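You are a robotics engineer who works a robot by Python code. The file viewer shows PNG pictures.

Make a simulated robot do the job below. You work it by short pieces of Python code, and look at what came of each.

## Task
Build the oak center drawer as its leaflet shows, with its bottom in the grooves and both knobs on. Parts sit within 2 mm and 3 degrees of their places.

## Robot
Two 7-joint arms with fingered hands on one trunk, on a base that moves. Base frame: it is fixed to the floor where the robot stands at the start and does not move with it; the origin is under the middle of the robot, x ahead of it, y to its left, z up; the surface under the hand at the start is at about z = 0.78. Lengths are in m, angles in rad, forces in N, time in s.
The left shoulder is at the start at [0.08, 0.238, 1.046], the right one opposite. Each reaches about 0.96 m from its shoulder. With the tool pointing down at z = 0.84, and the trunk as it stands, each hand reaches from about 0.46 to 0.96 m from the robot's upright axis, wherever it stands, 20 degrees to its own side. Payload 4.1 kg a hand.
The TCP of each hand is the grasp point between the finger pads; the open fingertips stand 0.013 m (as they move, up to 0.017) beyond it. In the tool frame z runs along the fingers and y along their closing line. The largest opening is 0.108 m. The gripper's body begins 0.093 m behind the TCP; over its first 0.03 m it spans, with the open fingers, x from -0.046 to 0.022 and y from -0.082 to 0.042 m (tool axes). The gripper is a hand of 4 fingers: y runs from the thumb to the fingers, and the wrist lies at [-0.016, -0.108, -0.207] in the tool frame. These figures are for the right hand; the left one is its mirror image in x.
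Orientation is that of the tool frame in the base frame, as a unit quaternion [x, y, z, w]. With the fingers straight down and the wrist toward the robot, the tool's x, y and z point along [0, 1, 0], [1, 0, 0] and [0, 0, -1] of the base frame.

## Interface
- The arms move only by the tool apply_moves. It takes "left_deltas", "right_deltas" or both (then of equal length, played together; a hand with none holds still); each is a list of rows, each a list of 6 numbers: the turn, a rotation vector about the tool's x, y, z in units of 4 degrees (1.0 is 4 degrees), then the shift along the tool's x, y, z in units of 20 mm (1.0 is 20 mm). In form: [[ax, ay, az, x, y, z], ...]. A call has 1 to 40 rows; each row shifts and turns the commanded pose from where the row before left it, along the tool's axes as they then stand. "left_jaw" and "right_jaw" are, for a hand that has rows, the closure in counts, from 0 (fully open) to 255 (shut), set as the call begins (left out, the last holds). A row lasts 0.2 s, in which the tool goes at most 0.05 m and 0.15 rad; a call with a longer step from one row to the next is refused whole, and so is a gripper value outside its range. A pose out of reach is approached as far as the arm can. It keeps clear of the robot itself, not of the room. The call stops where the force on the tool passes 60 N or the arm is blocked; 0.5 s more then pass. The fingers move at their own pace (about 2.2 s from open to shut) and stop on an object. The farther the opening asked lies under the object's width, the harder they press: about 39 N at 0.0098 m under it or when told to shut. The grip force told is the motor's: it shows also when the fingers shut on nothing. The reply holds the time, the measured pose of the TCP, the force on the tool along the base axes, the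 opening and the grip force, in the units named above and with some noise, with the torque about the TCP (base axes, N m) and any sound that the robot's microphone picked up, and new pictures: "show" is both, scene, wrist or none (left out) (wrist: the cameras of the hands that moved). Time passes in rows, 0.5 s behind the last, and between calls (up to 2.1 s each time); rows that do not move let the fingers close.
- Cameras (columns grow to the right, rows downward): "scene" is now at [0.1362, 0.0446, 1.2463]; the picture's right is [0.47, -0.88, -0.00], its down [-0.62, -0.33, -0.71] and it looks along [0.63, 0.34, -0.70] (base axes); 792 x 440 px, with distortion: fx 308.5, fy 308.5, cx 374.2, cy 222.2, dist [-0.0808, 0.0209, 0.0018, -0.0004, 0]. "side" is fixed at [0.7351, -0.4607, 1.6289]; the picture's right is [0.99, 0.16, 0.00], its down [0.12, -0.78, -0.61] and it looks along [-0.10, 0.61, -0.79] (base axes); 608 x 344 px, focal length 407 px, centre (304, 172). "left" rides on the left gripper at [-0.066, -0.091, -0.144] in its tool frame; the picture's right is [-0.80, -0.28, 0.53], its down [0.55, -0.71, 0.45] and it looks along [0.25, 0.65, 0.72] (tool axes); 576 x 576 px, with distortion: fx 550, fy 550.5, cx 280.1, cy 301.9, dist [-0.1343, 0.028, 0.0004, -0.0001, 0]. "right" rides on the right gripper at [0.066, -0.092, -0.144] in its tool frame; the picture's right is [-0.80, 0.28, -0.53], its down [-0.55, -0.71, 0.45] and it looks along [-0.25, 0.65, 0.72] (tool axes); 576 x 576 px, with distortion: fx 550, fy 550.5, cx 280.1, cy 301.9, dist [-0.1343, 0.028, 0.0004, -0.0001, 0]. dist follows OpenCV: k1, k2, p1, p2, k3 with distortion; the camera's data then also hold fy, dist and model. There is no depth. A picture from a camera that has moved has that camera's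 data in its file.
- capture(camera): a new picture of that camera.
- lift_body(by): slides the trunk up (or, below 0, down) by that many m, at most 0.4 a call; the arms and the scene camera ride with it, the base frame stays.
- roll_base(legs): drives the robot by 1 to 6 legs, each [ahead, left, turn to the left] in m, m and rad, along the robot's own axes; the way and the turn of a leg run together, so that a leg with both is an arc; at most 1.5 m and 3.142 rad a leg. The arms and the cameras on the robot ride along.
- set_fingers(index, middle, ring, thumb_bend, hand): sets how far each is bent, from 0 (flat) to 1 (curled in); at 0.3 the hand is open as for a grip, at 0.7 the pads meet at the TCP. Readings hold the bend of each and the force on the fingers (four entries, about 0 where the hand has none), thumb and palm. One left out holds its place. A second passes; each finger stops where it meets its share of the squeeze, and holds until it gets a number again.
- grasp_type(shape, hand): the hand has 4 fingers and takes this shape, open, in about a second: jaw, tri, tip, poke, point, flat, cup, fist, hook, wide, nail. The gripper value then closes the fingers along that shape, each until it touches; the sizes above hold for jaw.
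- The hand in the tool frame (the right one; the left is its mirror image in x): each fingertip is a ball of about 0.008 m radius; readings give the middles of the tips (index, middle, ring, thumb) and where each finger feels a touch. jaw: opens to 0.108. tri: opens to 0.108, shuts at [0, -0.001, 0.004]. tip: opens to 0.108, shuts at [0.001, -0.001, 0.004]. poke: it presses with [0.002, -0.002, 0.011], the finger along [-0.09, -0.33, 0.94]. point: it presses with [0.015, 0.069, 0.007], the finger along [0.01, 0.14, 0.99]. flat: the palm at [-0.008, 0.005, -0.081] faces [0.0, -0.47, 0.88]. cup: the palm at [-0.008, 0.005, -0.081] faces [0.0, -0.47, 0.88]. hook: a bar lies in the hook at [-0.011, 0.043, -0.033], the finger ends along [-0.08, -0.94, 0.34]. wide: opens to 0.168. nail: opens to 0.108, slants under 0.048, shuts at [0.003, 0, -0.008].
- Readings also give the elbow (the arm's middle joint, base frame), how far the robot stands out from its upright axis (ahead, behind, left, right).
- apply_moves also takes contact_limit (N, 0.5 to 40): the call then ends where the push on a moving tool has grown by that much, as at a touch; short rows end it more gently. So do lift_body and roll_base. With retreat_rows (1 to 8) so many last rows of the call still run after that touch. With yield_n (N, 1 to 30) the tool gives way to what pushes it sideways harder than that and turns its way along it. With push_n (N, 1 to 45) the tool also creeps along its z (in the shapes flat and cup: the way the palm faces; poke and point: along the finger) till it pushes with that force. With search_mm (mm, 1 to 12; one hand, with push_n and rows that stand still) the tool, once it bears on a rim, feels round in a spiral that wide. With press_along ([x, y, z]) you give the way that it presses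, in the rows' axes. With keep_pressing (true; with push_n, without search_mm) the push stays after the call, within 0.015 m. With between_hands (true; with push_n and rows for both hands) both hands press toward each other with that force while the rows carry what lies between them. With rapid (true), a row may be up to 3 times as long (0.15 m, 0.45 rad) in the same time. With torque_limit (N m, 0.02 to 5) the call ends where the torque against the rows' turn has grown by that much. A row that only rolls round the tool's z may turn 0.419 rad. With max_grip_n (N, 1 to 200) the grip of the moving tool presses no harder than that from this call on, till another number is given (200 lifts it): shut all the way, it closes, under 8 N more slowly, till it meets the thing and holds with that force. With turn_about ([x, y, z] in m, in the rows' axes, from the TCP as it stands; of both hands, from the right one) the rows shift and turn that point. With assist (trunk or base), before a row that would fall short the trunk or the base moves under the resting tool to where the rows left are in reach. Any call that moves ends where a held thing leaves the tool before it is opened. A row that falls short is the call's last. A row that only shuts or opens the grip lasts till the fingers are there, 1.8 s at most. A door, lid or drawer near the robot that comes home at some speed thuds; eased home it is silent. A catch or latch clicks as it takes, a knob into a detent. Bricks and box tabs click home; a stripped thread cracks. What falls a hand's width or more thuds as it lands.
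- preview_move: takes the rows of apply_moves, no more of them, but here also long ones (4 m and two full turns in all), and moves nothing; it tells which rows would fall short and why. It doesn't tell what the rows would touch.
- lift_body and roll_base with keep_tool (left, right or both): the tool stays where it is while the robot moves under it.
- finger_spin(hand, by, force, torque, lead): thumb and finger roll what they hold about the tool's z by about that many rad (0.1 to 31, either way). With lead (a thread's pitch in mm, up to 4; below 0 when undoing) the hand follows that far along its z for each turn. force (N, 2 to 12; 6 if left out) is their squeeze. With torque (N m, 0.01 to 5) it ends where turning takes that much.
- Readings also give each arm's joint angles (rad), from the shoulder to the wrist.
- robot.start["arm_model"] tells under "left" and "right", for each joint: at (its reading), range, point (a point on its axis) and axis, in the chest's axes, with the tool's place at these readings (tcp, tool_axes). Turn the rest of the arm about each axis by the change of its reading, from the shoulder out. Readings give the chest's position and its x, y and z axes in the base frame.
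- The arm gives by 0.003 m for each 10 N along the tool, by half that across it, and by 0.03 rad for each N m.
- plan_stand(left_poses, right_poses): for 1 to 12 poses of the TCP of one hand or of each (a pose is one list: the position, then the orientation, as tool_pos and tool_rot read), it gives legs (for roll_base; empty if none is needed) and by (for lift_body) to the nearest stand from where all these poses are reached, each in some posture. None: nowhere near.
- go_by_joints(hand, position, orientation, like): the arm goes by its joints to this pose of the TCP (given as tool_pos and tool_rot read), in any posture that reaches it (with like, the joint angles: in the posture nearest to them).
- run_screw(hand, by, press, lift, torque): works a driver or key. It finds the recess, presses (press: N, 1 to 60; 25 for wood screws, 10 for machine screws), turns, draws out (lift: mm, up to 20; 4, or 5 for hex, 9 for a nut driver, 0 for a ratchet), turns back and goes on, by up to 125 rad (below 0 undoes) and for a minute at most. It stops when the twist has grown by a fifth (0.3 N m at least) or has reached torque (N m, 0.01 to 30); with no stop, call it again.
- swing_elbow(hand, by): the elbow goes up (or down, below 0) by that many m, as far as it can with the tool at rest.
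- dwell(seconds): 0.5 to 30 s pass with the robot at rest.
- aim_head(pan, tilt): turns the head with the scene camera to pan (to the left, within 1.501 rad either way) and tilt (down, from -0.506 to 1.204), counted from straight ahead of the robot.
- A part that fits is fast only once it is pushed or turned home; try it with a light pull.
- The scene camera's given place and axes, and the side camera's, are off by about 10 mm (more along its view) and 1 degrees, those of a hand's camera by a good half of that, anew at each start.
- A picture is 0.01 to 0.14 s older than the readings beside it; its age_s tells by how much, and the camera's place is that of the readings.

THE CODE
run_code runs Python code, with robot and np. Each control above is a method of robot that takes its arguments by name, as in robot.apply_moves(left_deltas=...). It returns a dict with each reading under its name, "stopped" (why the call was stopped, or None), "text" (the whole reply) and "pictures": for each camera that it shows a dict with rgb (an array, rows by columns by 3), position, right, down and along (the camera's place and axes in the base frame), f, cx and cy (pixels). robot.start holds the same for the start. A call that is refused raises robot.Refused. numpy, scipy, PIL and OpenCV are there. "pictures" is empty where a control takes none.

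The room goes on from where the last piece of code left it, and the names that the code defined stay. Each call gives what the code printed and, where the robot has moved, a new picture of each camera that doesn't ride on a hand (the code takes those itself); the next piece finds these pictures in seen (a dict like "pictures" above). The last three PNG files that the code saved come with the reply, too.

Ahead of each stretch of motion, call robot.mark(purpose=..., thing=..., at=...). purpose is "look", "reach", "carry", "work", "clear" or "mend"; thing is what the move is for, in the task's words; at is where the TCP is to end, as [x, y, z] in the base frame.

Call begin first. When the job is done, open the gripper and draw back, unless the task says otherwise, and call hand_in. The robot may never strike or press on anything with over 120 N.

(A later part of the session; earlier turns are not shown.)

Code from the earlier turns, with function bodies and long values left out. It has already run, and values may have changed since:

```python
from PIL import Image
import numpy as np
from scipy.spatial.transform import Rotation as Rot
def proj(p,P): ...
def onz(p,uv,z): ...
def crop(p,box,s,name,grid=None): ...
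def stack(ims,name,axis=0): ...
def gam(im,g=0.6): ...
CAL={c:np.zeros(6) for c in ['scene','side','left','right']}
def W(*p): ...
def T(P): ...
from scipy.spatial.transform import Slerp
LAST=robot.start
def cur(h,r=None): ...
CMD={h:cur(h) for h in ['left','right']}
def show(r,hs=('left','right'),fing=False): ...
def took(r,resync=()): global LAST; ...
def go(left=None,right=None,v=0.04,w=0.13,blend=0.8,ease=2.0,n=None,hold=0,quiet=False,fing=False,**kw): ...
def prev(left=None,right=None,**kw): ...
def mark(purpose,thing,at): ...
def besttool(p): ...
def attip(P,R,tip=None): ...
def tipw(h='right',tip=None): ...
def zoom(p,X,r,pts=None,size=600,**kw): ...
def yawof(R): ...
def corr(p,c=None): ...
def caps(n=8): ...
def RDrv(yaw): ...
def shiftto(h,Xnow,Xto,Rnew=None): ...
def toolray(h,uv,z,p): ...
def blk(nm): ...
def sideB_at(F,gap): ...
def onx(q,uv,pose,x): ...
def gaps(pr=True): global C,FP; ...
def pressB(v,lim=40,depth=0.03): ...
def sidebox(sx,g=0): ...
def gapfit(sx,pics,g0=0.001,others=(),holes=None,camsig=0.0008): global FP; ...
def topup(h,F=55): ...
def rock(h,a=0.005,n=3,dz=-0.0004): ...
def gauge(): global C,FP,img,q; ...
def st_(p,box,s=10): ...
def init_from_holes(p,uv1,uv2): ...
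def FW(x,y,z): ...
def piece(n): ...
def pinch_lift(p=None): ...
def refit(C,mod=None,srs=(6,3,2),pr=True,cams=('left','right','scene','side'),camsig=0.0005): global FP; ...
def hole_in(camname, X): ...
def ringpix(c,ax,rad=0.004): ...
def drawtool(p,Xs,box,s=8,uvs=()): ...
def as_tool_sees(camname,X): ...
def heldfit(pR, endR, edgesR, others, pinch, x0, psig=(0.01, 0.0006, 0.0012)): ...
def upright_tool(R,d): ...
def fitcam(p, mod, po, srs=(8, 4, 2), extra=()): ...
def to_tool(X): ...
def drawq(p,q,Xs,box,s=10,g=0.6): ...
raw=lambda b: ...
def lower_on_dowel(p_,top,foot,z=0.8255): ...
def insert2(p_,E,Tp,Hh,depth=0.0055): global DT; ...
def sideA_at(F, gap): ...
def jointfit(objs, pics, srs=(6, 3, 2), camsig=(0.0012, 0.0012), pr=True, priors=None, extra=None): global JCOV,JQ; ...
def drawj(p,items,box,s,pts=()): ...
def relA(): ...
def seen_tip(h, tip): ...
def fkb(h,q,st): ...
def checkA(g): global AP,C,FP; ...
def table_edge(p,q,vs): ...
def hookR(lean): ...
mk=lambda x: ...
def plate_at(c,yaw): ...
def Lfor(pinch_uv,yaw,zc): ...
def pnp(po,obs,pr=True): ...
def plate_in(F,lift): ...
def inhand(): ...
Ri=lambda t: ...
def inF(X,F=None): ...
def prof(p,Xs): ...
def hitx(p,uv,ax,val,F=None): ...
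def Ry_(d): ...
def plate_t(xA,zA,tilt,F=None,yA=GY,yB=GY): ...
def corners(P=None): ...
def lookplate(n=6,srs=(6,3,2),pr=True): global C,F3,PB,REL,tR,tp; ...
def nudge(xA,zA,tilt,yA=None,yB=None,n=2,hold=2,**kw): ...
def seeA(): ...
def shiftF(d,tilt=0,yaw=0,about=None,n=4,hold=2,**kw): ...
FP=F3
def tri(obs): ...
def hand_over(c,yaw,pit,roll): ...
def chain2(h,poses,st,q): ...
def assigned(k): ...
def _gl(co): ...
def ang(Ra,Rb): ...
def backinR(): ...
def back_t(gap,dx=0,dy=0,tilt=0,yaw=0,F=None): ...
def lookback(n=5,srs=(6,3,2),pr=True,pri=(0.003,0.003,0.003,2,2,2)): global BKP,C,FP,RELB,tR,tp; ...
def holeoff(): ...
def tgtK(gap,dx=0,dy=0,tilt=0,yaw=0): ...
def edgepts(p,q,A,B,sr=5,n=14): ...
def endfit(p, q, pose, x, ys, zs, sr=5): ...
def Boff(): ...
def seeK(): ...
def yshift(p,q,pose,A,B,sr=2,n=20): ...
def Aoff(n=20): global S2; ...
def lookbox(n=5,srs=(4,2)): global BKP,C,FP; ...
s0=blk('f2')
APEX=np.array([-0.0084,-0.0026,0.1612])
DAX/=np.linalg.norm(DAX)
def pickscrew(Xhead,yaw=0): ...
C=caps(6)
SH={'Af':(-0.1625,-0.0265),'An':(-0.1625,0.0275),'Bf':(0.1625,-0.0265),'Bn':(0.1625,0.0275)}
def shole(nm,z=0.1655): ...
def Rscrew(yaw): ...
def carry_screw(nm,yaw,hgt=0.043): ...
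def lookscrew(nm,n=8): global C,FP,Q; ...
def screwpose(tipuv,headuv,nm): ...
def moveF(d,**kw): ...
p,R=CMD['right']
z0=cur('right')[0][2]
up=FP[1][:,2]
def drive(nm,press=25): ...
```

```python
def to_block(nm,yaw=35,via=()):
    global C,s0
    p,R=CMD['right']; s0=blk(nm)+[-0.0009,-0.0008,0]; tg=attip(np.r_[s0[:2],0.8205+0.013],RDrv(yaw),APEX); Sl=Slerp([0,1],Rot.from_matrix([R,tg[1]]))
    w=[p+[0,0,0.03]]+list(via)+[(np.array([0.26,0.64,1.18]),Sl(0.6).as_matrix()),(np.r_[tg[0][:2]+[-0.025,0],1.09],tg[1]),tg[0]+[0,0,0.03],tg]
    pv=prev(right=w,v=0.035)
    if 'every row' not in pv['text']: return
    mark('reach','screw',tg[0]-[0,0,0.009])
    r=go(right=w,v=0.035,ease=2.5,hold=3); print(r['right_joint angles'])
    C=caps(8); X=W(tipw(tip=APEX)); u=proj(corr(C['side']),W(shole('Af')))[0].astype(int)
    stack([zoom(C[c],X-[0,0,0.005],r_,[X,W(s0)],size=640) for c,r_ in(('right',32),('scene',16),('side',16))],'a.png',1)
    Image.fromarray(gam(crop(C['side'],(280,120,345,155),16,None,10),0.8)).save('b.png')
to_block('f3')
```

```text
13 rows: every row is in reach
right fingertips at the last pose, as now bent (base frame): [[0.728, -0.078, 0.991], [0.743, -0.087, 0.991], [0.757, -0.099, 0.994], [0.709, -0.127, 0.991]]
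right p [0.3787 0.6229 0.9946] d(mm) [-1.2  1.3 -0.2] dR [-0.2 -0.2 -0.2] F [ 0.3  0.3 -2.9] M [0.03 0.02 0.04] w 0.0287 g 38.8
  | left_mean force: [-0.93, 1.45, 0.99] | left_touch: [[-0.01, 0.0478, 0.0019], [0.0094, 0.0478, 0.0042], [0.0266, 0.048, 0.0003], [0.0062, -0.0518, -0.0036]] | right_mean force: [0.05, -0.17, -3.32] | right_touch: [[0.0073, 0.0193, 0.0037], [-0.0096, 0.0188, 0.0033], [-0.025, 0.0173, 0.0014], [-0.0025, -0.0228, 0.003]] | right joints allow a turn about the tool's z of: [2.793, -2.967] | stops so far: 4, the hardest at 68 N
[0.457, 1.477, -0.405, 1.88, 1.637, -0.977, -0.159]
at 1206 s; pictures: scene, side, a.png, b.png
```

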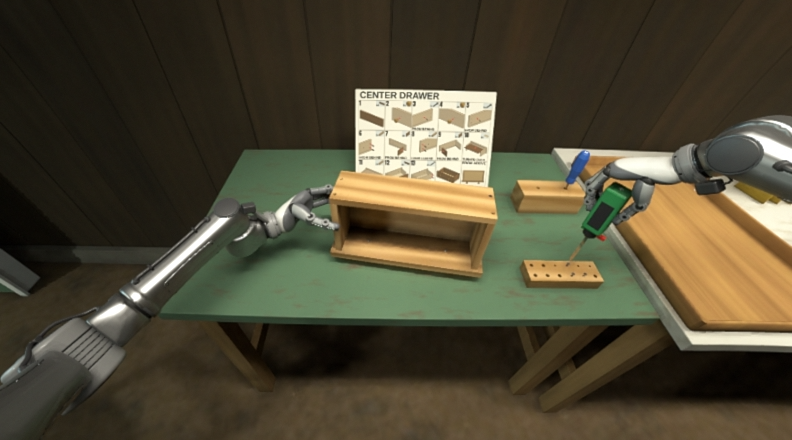

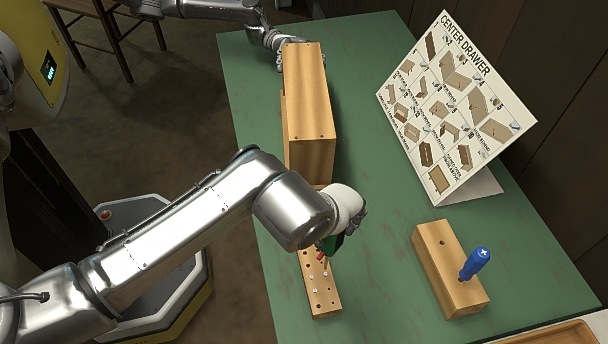

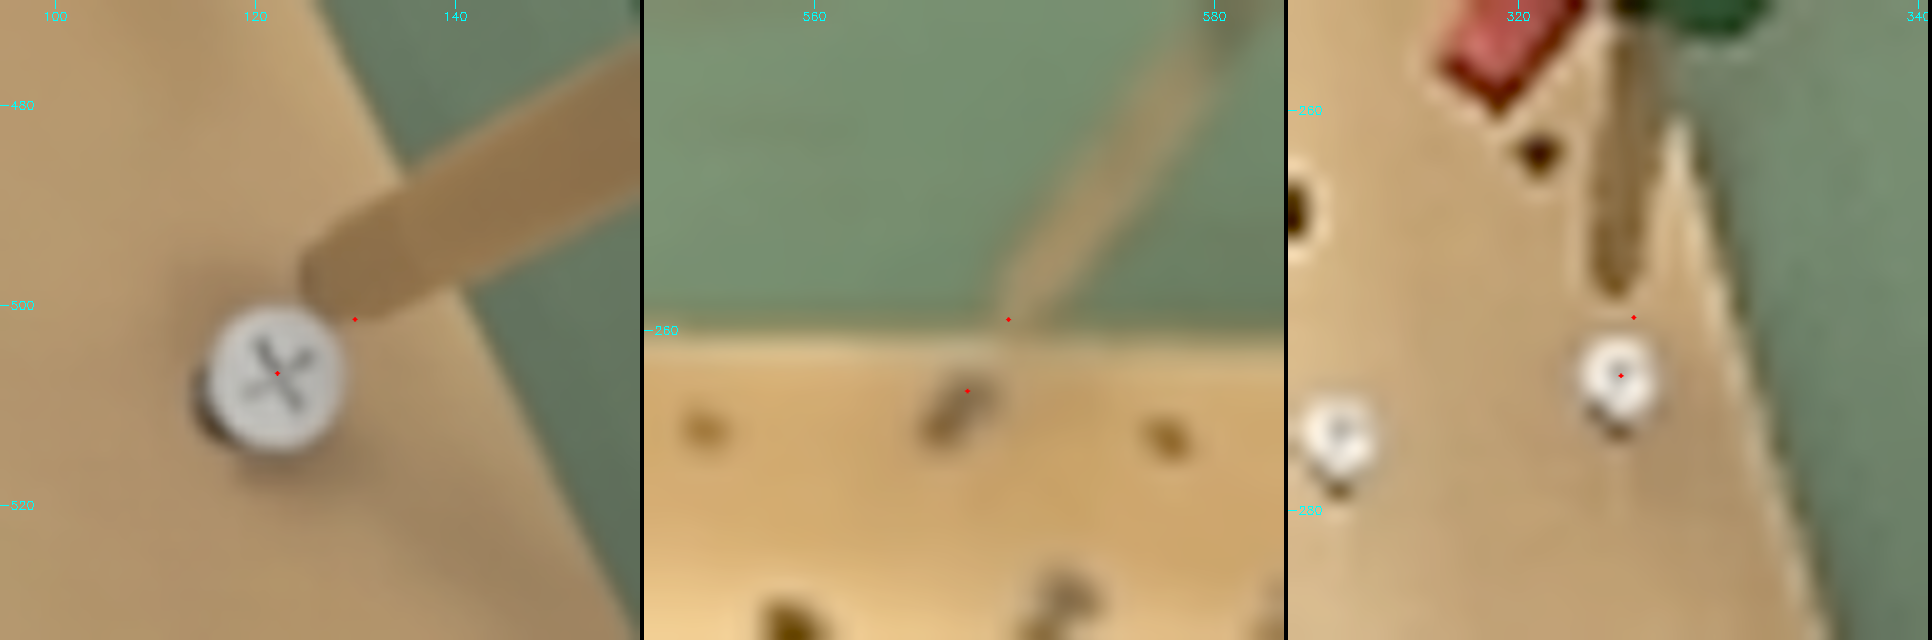

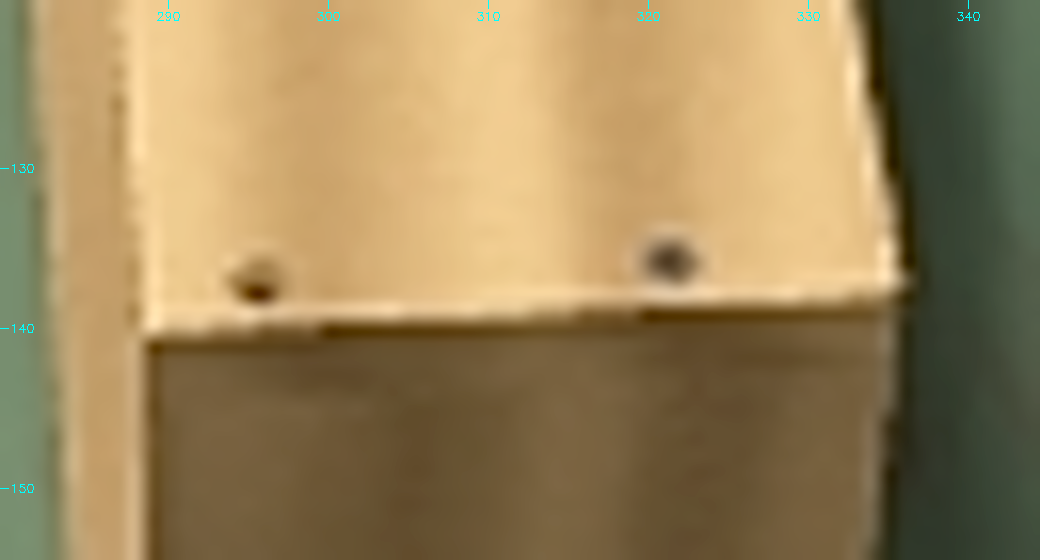

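```python
def remeasure(apx,head):
    global APEX,DAX
    q3=[corr(C['right'],CAL['right']),corr(C['scene']),corr(C['side'])]; tp,tR=besttool(C['right'])
    Xa,e=tri([(q,u) for q,u in zip(q3,apx) if u]); a=tR.T@(Xa-tp); APEX=toolray('right',apx[0],a[2],C['right']); DAX=APEX-[-0.005,-0.0017,0]; DAX/=np.linalg.norm(DAX)
    Xh=T(onz(q3[0],head,0.8205)[0]); print('apex',a,e,APEX,DAX,'head',Xh,'apex-head',tp+tR@APEX-Xh); return Xh
Xh=remeasure([(126.2,498.2),(569.4,259.7),(324.7,269.2)],(122.1,507.2))
def seepick():
    global C
    C=caps(5); X=W(tipw(tip=APEX)); print('yaw',yawof(cur('right')[1]))
    stack([zoom(C[c],X-[0,0,0.01],r_,[X],size=640) for c,r_ in(('right',40),('scene',20),('side',20))],'a.png',1)
if abs(APEX[2]-0.1605)<0.004: r=pickscrew(Xh,35); seepick()
```

```text
apex [-0.0055 -0.0028  0.1595] [array([0.1, 0. ]), array([-0., -0.]), array([-0.,  0.])] [-0.0054 -0.0028  0.1595] [-0.0027 -0.0067  1.    ] head [0.3855 0.6228 0.8205] apex-head [-0.0032 -0.0005  0.0143]
apex - head [0.0013 0.0003 0.005 ]
['stops so far: 4, the hardest at 68 N', 'turned: 0.0', 'stopped: nothing hangs on the bit']
[0.3884 0.6229 1.0102] [0.3887 0.6233 0.8506]
yaw 20.93295399402664
at 1276 s; pictures: scene, side, a.png
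```

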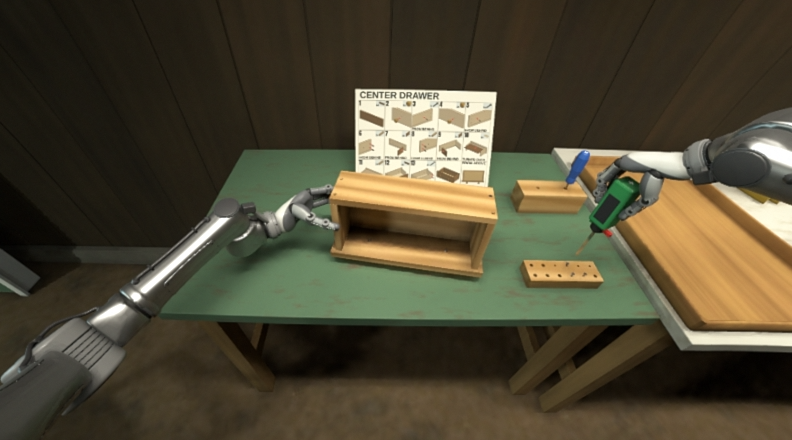

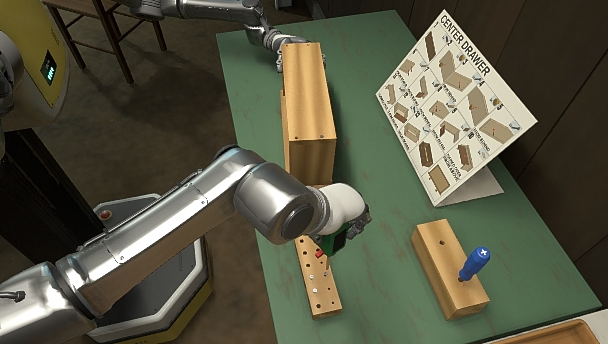

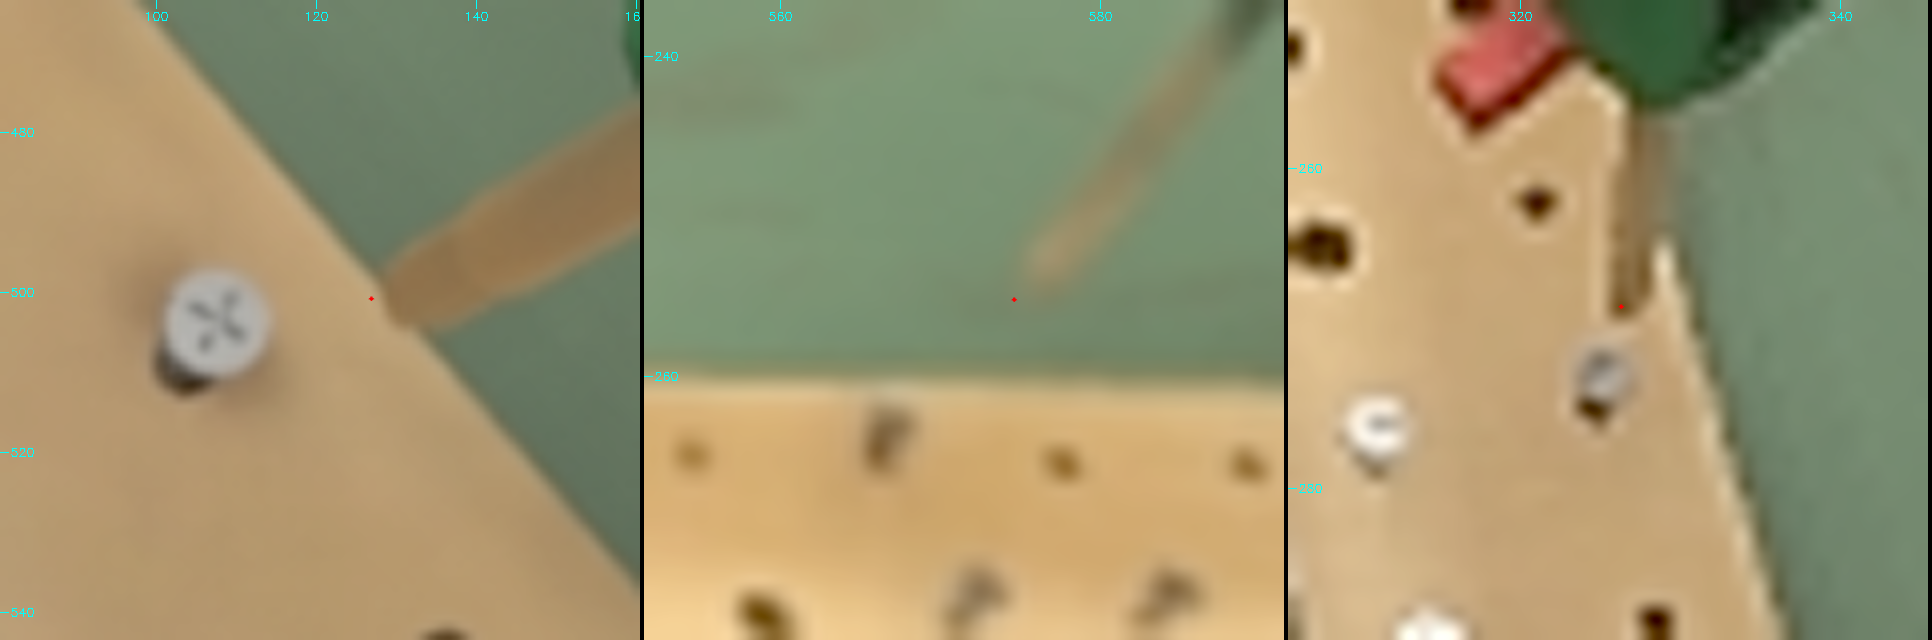

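```python
Xh=remeasure([(130.4,501.6),(576.0,254.6),(326.6,269.3)],(107.5,503.8))
def aim(Xhead,yaw,hgt=0.004):
    global C
    tp,tR=besttool(C['right']); t=shiftto('right',tp+tR@APEX,Xhead+[0,0,hgt],RDrv(yaw))
    go(right=[t],v=0.008,ease=1,hold=2,quiet=True); C=caps(6); X=W(tipw(tip=APEX))
    stack([zoom(C[c],X,r_,[W(Xhead)],size=640) for c,r_ in(('right',20),('scene',10),('side',10))],'a.png',1)
    tp,tR=besttool(C['right']); print('apex-head',tp+tR@APEX-Xhead)
mark('mend','screw',CMD['right'][0]-[0,0,0.026])
aim(Xh,25)
```

```text
apex [-0.0082 -0.0044  0.1582] [array([-0.4,  1.3]), array([-0.1, -0.1]), array([ 0.2, -0.2])] [-0.0081 -0.0037  0.1582] [-0.0196 -0.0125  0.9997] head [0.3841 0.6244 0.8205] apex-head [ 0.0063 -0.0002  0.0325]
apex-head [ 0.0005 -0.0008  0.0039]
at 1277 s; pictures: scene, side, a.png
```

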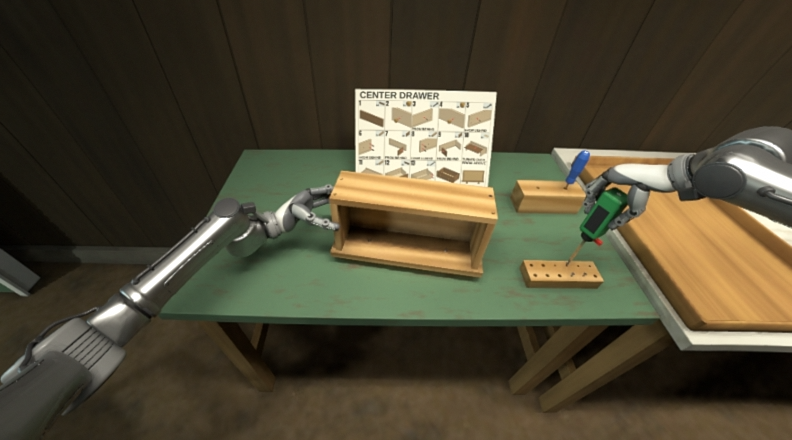

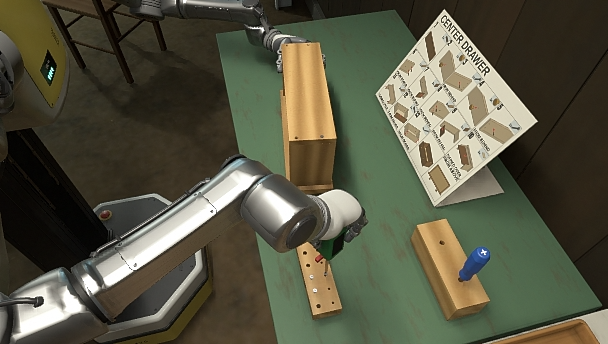

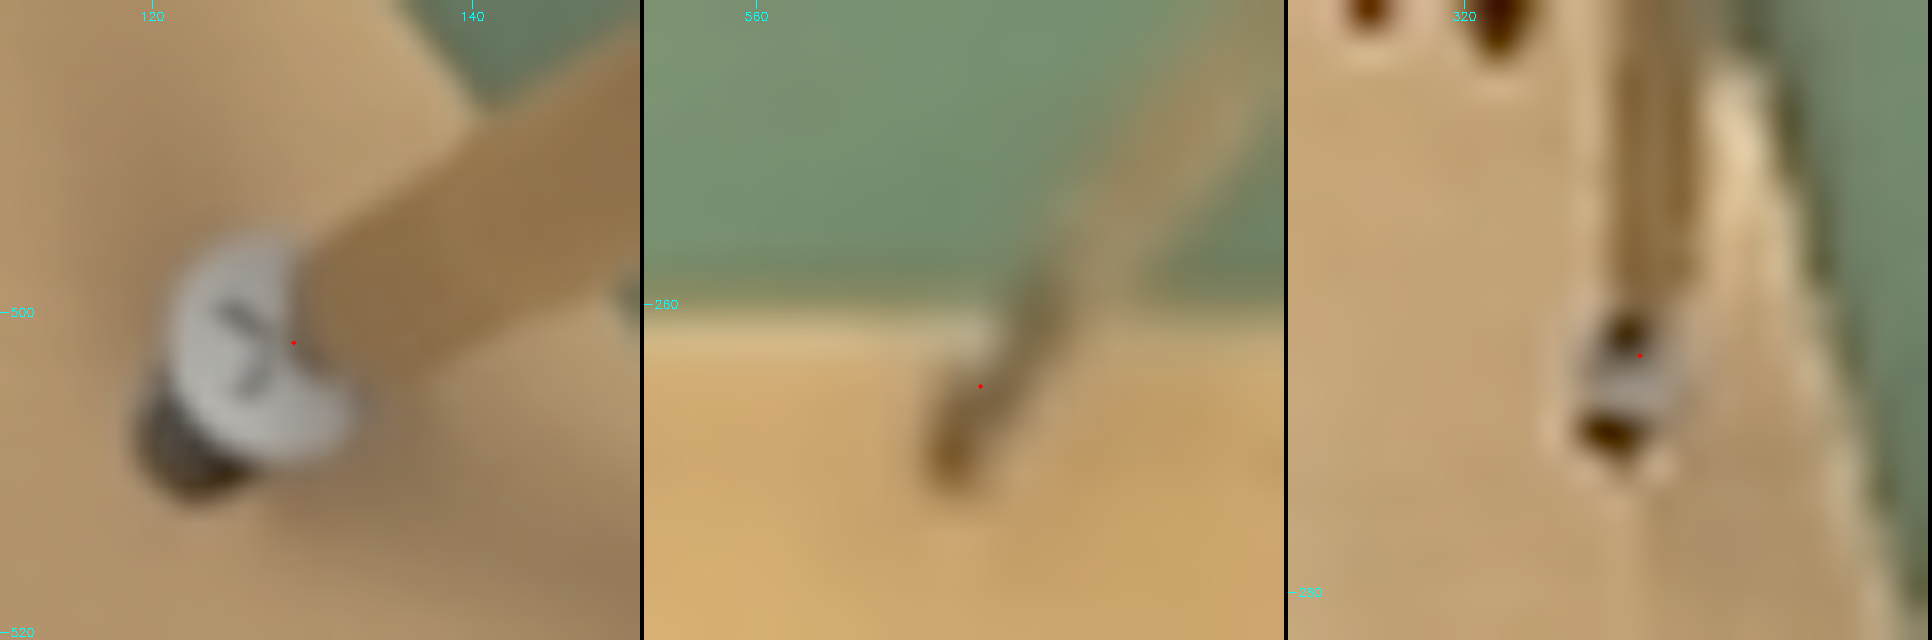

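```python
def pick2(press=8):
    mark('work','screw',CMD['right'][0]); t0=LAST['t']
    r=took(robot.run_screw(hand='right',by=0.5,press=press,lift=20),['right']); print(r['t']-t0,r['text'].splitlines()[-2:]); print(cur('right')[0],tipw(tip=APEX)); seepick(); return r
r=pick2()
```

```text
41.200000000000045 ['stops so far: 4, the hardest at 68 N', 'turned: 0.0']
[0.3894 0.6241 0.9969] [0.3858 0.6234 0.8385]
yaw -40.86913680605797
at 1319 s; pictures: scene, side, a.png
```

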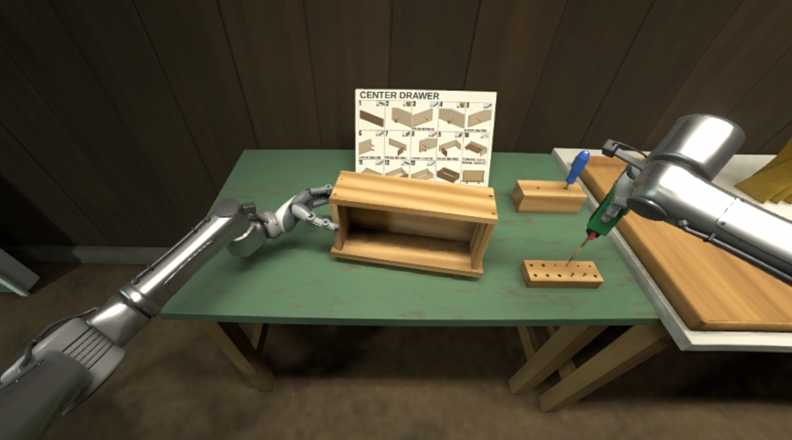

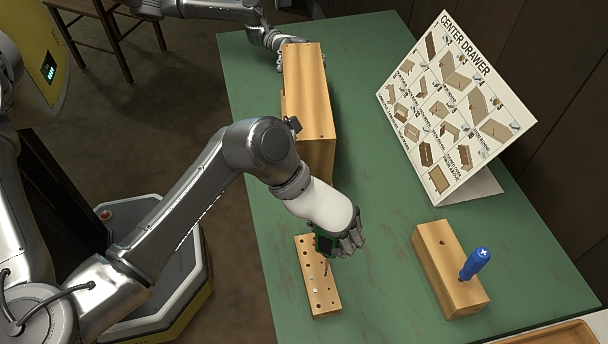

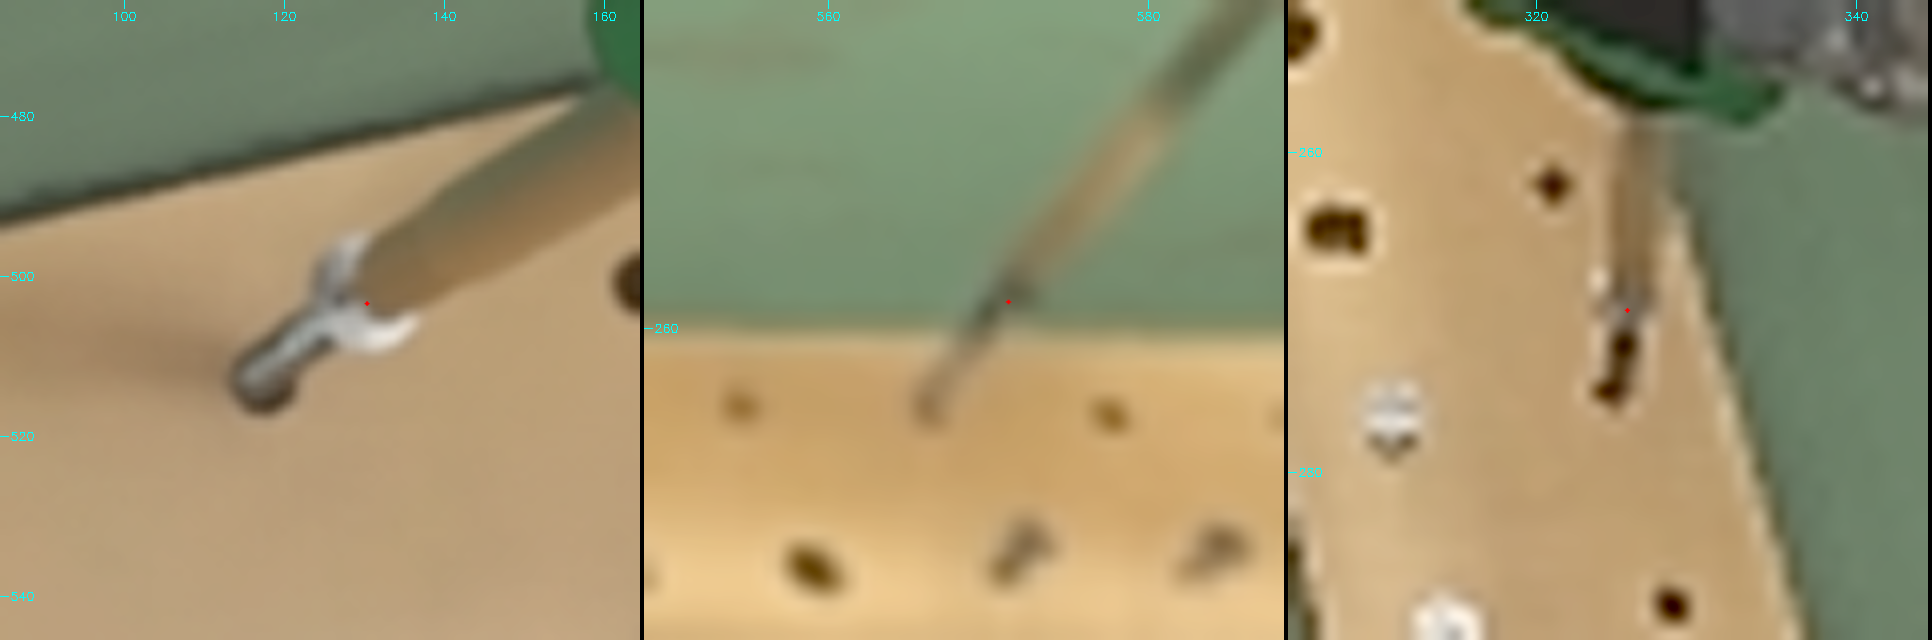

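```python
r=carry_screw('An',20,0.041)
lookscrew('An')
```

```text
15 rows: every row is in reach
right fingertips at the last pose, as now bent (base frame): [[0.639, 0.137, 1.187], [0.652, 0.125, 1.186], [0.661, 0.11, 1.19], [0.608, 0.096, 1.187]]
right p [0.1429 0.6236 1.1915] d(mm) [-0.1  1.7  2.2] dR [-0.2 -0.1 -0.1] F [-0.1  0.9 -2.8] M [ 0.03 -0.   -0.01] w 0.0286 g 39.3
  | left_mean force: [0.62, -1.3, 1.04] | left_touch: [[-0.0102, 0.0484, 0.0008], [0.01, 0.0481, 0.0046], [0.0274, 0.0487, 0.0019], [0.0059, -0.0507, -0.0029]] | right_mean force: [-0.13, 0.27, -3.58] | right_touch: [[0.0073, 0.0181, 0.004], [-0.0097, 0.0191, 0.0043], [-0.0239, 0.0173, -0.001], [-0.002, -0.0237, 0.0033]] | right joints allow a turn about the tool's z of: [2.967, -3.491] | stops so far: 4, the hardest at 68 N
[1.082, 1.133, -0.463, 2.196, 1.335, -1.625, 0.829]
 obj 0 left 90 0 mad 0.14; obj 0 right 114 0 mad 0.05; obj 0 scene 140 0 mad 0.11; obj 0 side 49 0 mad 0.06;
right hole px [107.8 516.6]
scene hole px [493.1 212.8]
side hole px [295.8 137.3]
at 1324 s; pictures: scene, side, a.png
```

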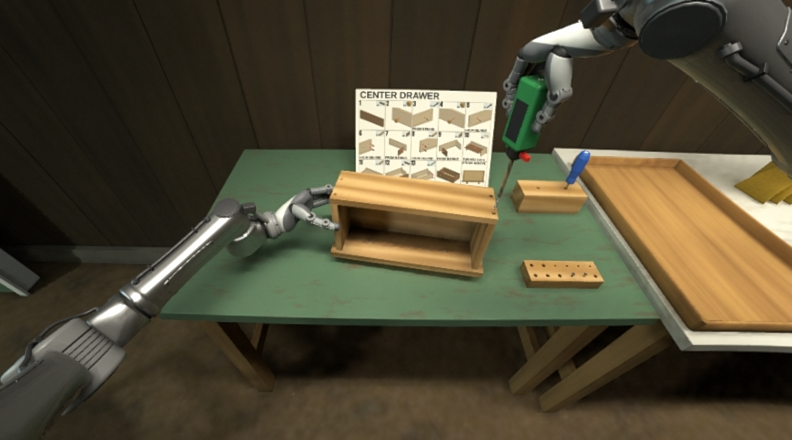

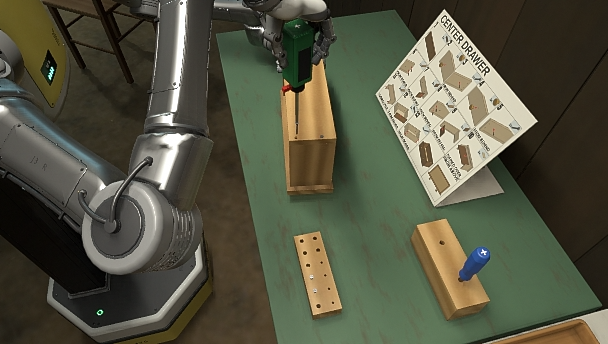

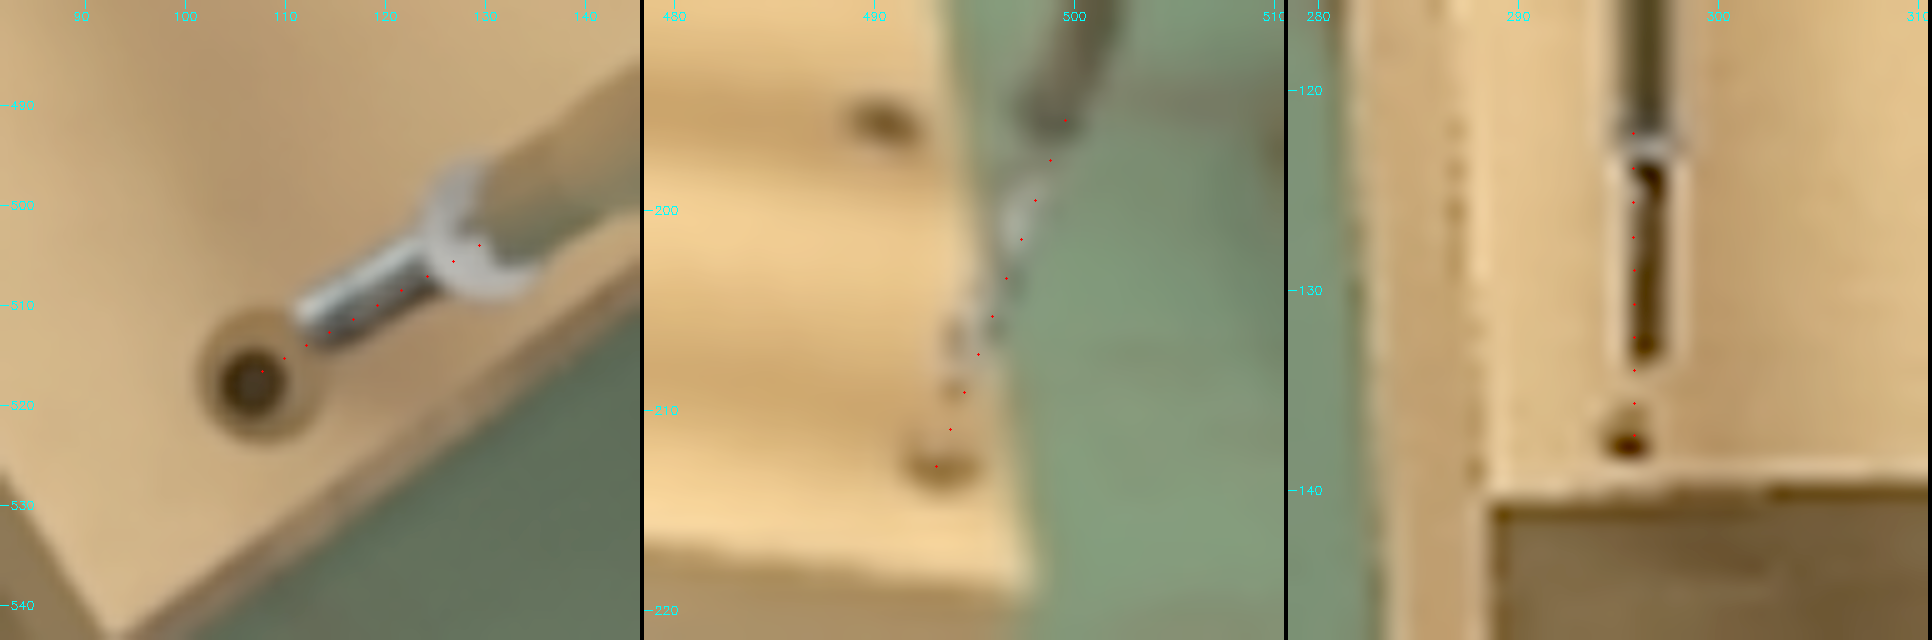

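```python
t,h_=screwpose([(113.2,512.0),(493.9,209.3),(296.3,133.8)],[(130.5,502.3),(498.8,195.3),(296.5,122.4)],'An')
def setscrew(t,h_,nm,dh=(0,0)):
    p,R=CMD['right']; z0=cur('right')[0][2]; up=FP[1][:,2]; d=FP[1]@np.r_[-(0.6*t+0.4*h_)[:2]+dh,0]; g=h_[2]-0.035; print('shift',d,'gap',g)
    mark('work','screw',p+d-(g+0.018)*up)
    r=go(right=[p+d-max(g-0.005,0.001)*up,p+d-(g+0.021)*up],v=0.002,ease=0,blend=0.2,contact_limit=3,quiet=True); dn=z0-cur('right')[0][2]; print('down',dn,'expected',g+0.018); return dn-(g+0.018)
e=setscrew(t,h_,'An',(0,0.0002))
lookscrew('An')
```

```text
tip mm [ 0.9 -1.1  9.1] [array([-0.8,  0.1]), array([-0. , -0.3]), array([0. , 0.2])]
head mm [ 0.6 -1.6 43.8] [array([-0. , -0.5]), array([0.2, 0.1]), array([ 0. , -0.1])]
shift [ 0.0005 -0.0016  0.    ] gap 0.008752251100827502
STOPPED: stopped in row 16 (right hand): the force on the tool changed by as much as was asked; the commanded pose now lies on the row's line, as far along as the tool got
right p [0.1411 0.6208 1.1639] d(mm) [-2.3  0.8  4.4] dR [-0.2  0.1 -0.3] F [-0.4 -0.1 -2.7] M [-0.   -0.01 -0.01] w 0.0286 g 38.8
  | left_touch: [[-0.0096, 0.048, 0.0007], [0.0098, 0.0486, 0.0048], [0.0267, 0.0496, -0.0001], [0.0062, -0.052, -0.0023]] | right_touch: [[0.0068, 0.0189, 0.0036], [-0.0097, 0.0188, 0.0033], [-0.0237, 0.0168, -0.0005], [-0.0018, -0.0228, 0.0032]] | right joints allow a turn about the tool's z of: [2.793, -3.665] | stops so far: 4, the hardest at 68 N | stopped in row 16 (right hand): the force on the tool changed by as much as was asked; the commanded pose now lies on the row's line, as far along as the tool got
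down 0.02760000000000007 expected 0.0267522511008275
 obj 0 left 89 0 mad 0.14; obj 0 right 124 0 mad 0.06; obj 0 scene 139 0 mad 0.12; obj 0 side 47 0 mad 0.07;
right hole px [123.2 507.9]
scene hole px [492.9 212.8]
side hole px [295.8 137.2]
at 1328 s; pictures: scene, side, a.png
```

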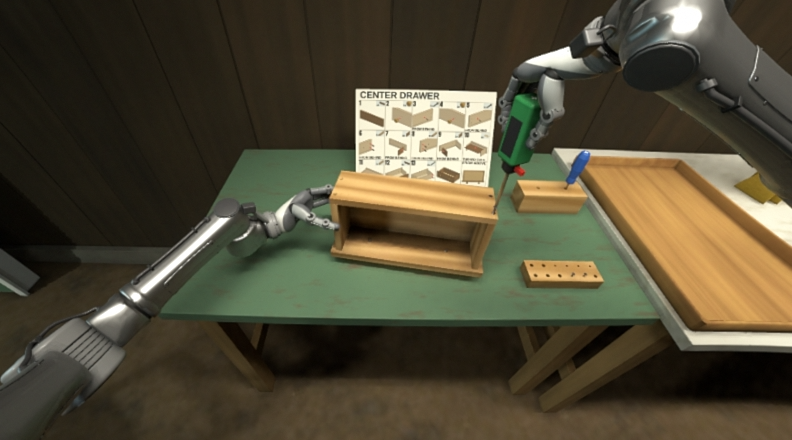

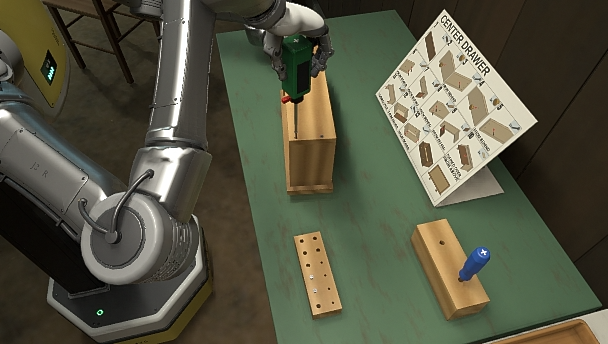

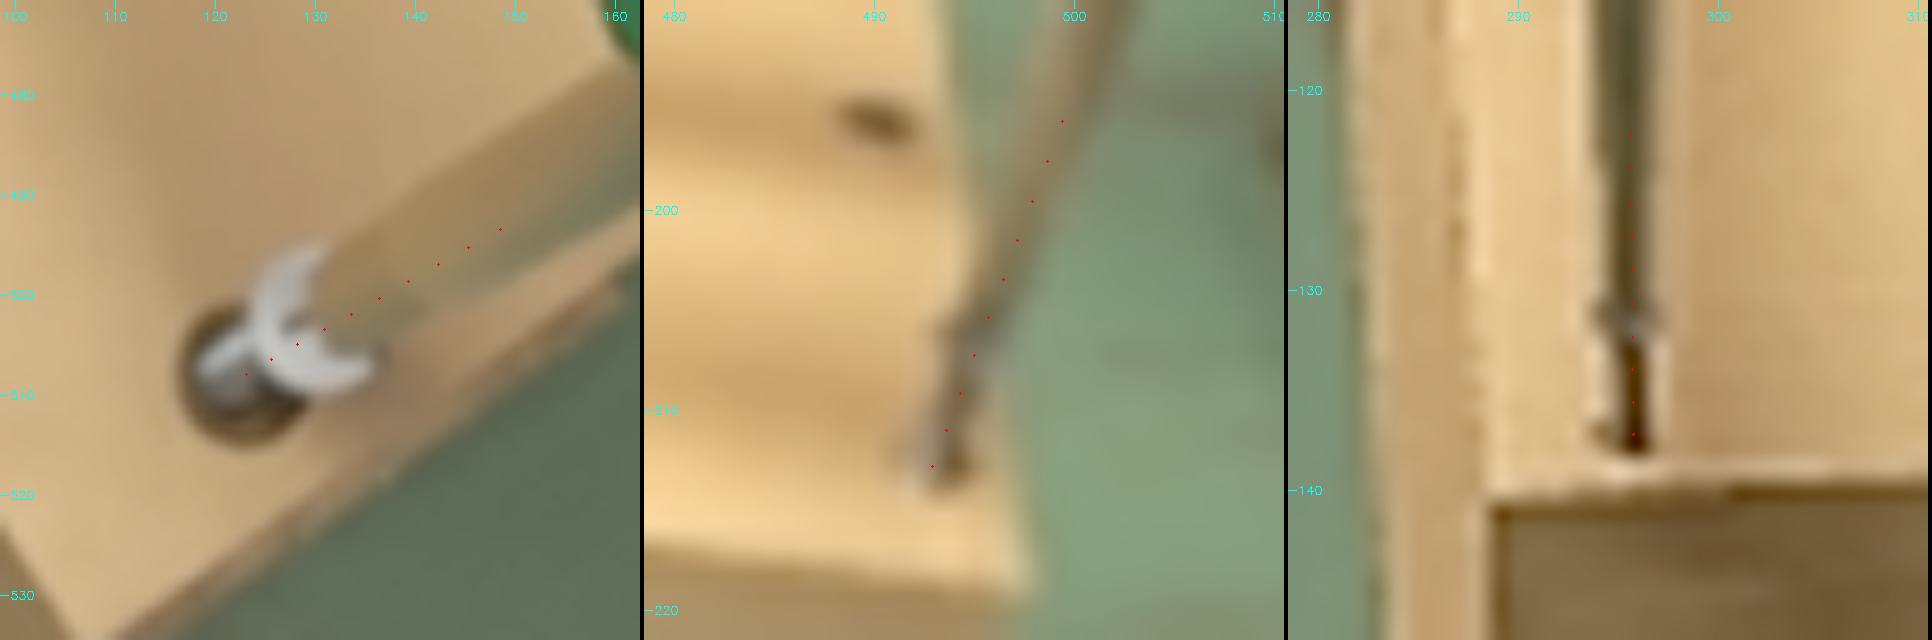

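```python
r=drive('An')
lookscrew('An')
```

```text
time 29.5 ['stops so far: 4, the hardest at 68 N', 'turned: 0.0', 'stopped: the driver has come to a stand: the screw is home, or wants a harder push']
yaw 21.16039961872459 apex over face [ 0.2745 -0.0747  0.7637]
STOPPED: the driver has come to a stand: the screw is home, or wants a harder push
left p [-0.1701  0.7074  0.9187] d(mm) [1.6 1.4 0.4] dR [-0.5  0.1  0.2] F [-0.   0.7  1.4] M [-0.03 -0.02 -0.05] w 0.0948 g 29.9
  | left_touch: [[-0.0095, 0.0497, 0.0013], [0.0102, 0.049, 0.0053], [0.0274, 0.0485, 0.0004], [0.0062, -0.0515, -0.0032]] | right_touch: [[0.0045, 0.0206, 0.0042], [-0.0099, 0.0204, 0.0045], [-0.0244, 0.0157, 0.0016], [-0.0022, -0.0217, 0.0021]] | stops so far: 4, the hardest at 68 N | turned: 0.0
 obj 0 left 87 0 mad 0.16; obj 0 right 103 0 mad 0.06; obj 0 scene 135 0 mad 0.10; obj 0 side 40 0 mad 0.10;
right hole px [125.4 503.7]
scene hole px [492.9 213.8]
side hole px [294.6 137.3]
at 1357 s; pictures: scene, side, a.png
```

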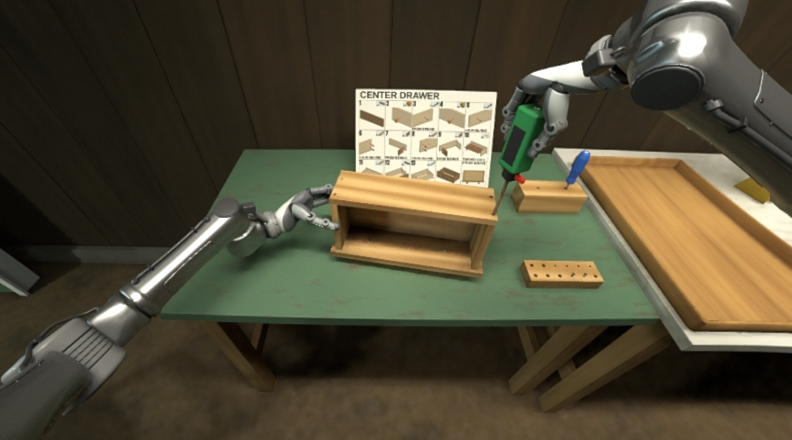

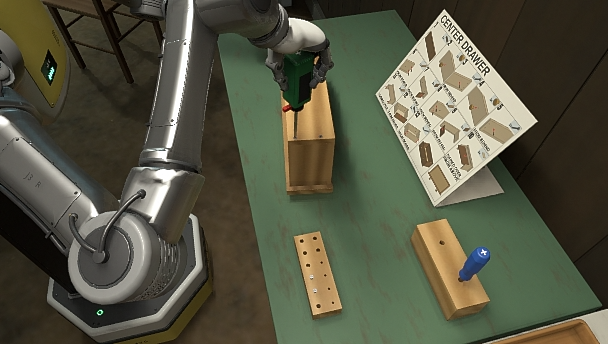

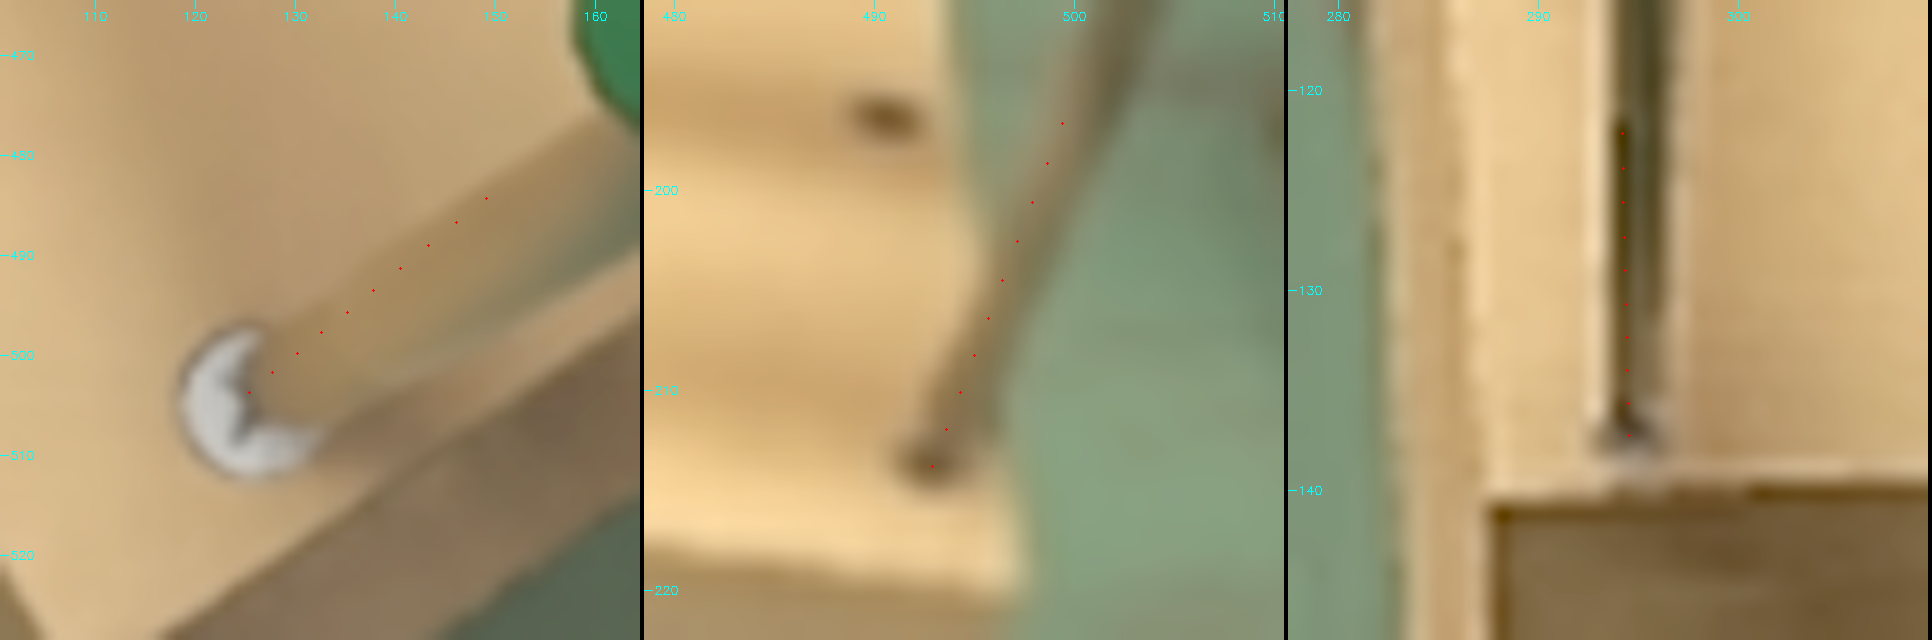

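```python
to_block('n3',30)
```

```text
13 rows: every row is in reach
right fingertips at the last pose, as now bent (base frame): [[0.704, -0.091, 0.987], [0.718, -0.1, 0.987], [0.727, -0.118, 0.99], [0.68, -0.137, 0.988]]
right p [0.3825 0.5937 0.9894] d(mm) [ 2.9  1.5 -2.5] dR [-0.4 -0.1  0.2] F [-0.6  0.2 -3.2] M [0.02 0.01 0.01] w 0.0293 g 38.6
  | left_mean force: [1.02, 1.54, 0.85] | left_touch: [[-0.0097, 0.0492, 0.0008], [0.0094, 0.0486, 0.0039], [0.026, 0.049, 0.0005], [0.0053, -0.0509, -0.0029]] | right_mean force: [-0.21, -0.1, -3.35] | right_touch: [[0.0057, 0.0206, 0.0039], [-0.01, 0.0207, 0.0039], [-0.0244, 0.0165, 0.0011], [-0.0018, -0.0223, 0.0038]] | right joints allow a turn about the tool's z of: [2.618, -3.142] | stops so far: 4, the hardest at 68 N
[0.204, 1.361, -0.077, 1.988, 1.477, -1.105, -0.035]
at 1361 s; pictures: scene, side, a.png, b.png
```

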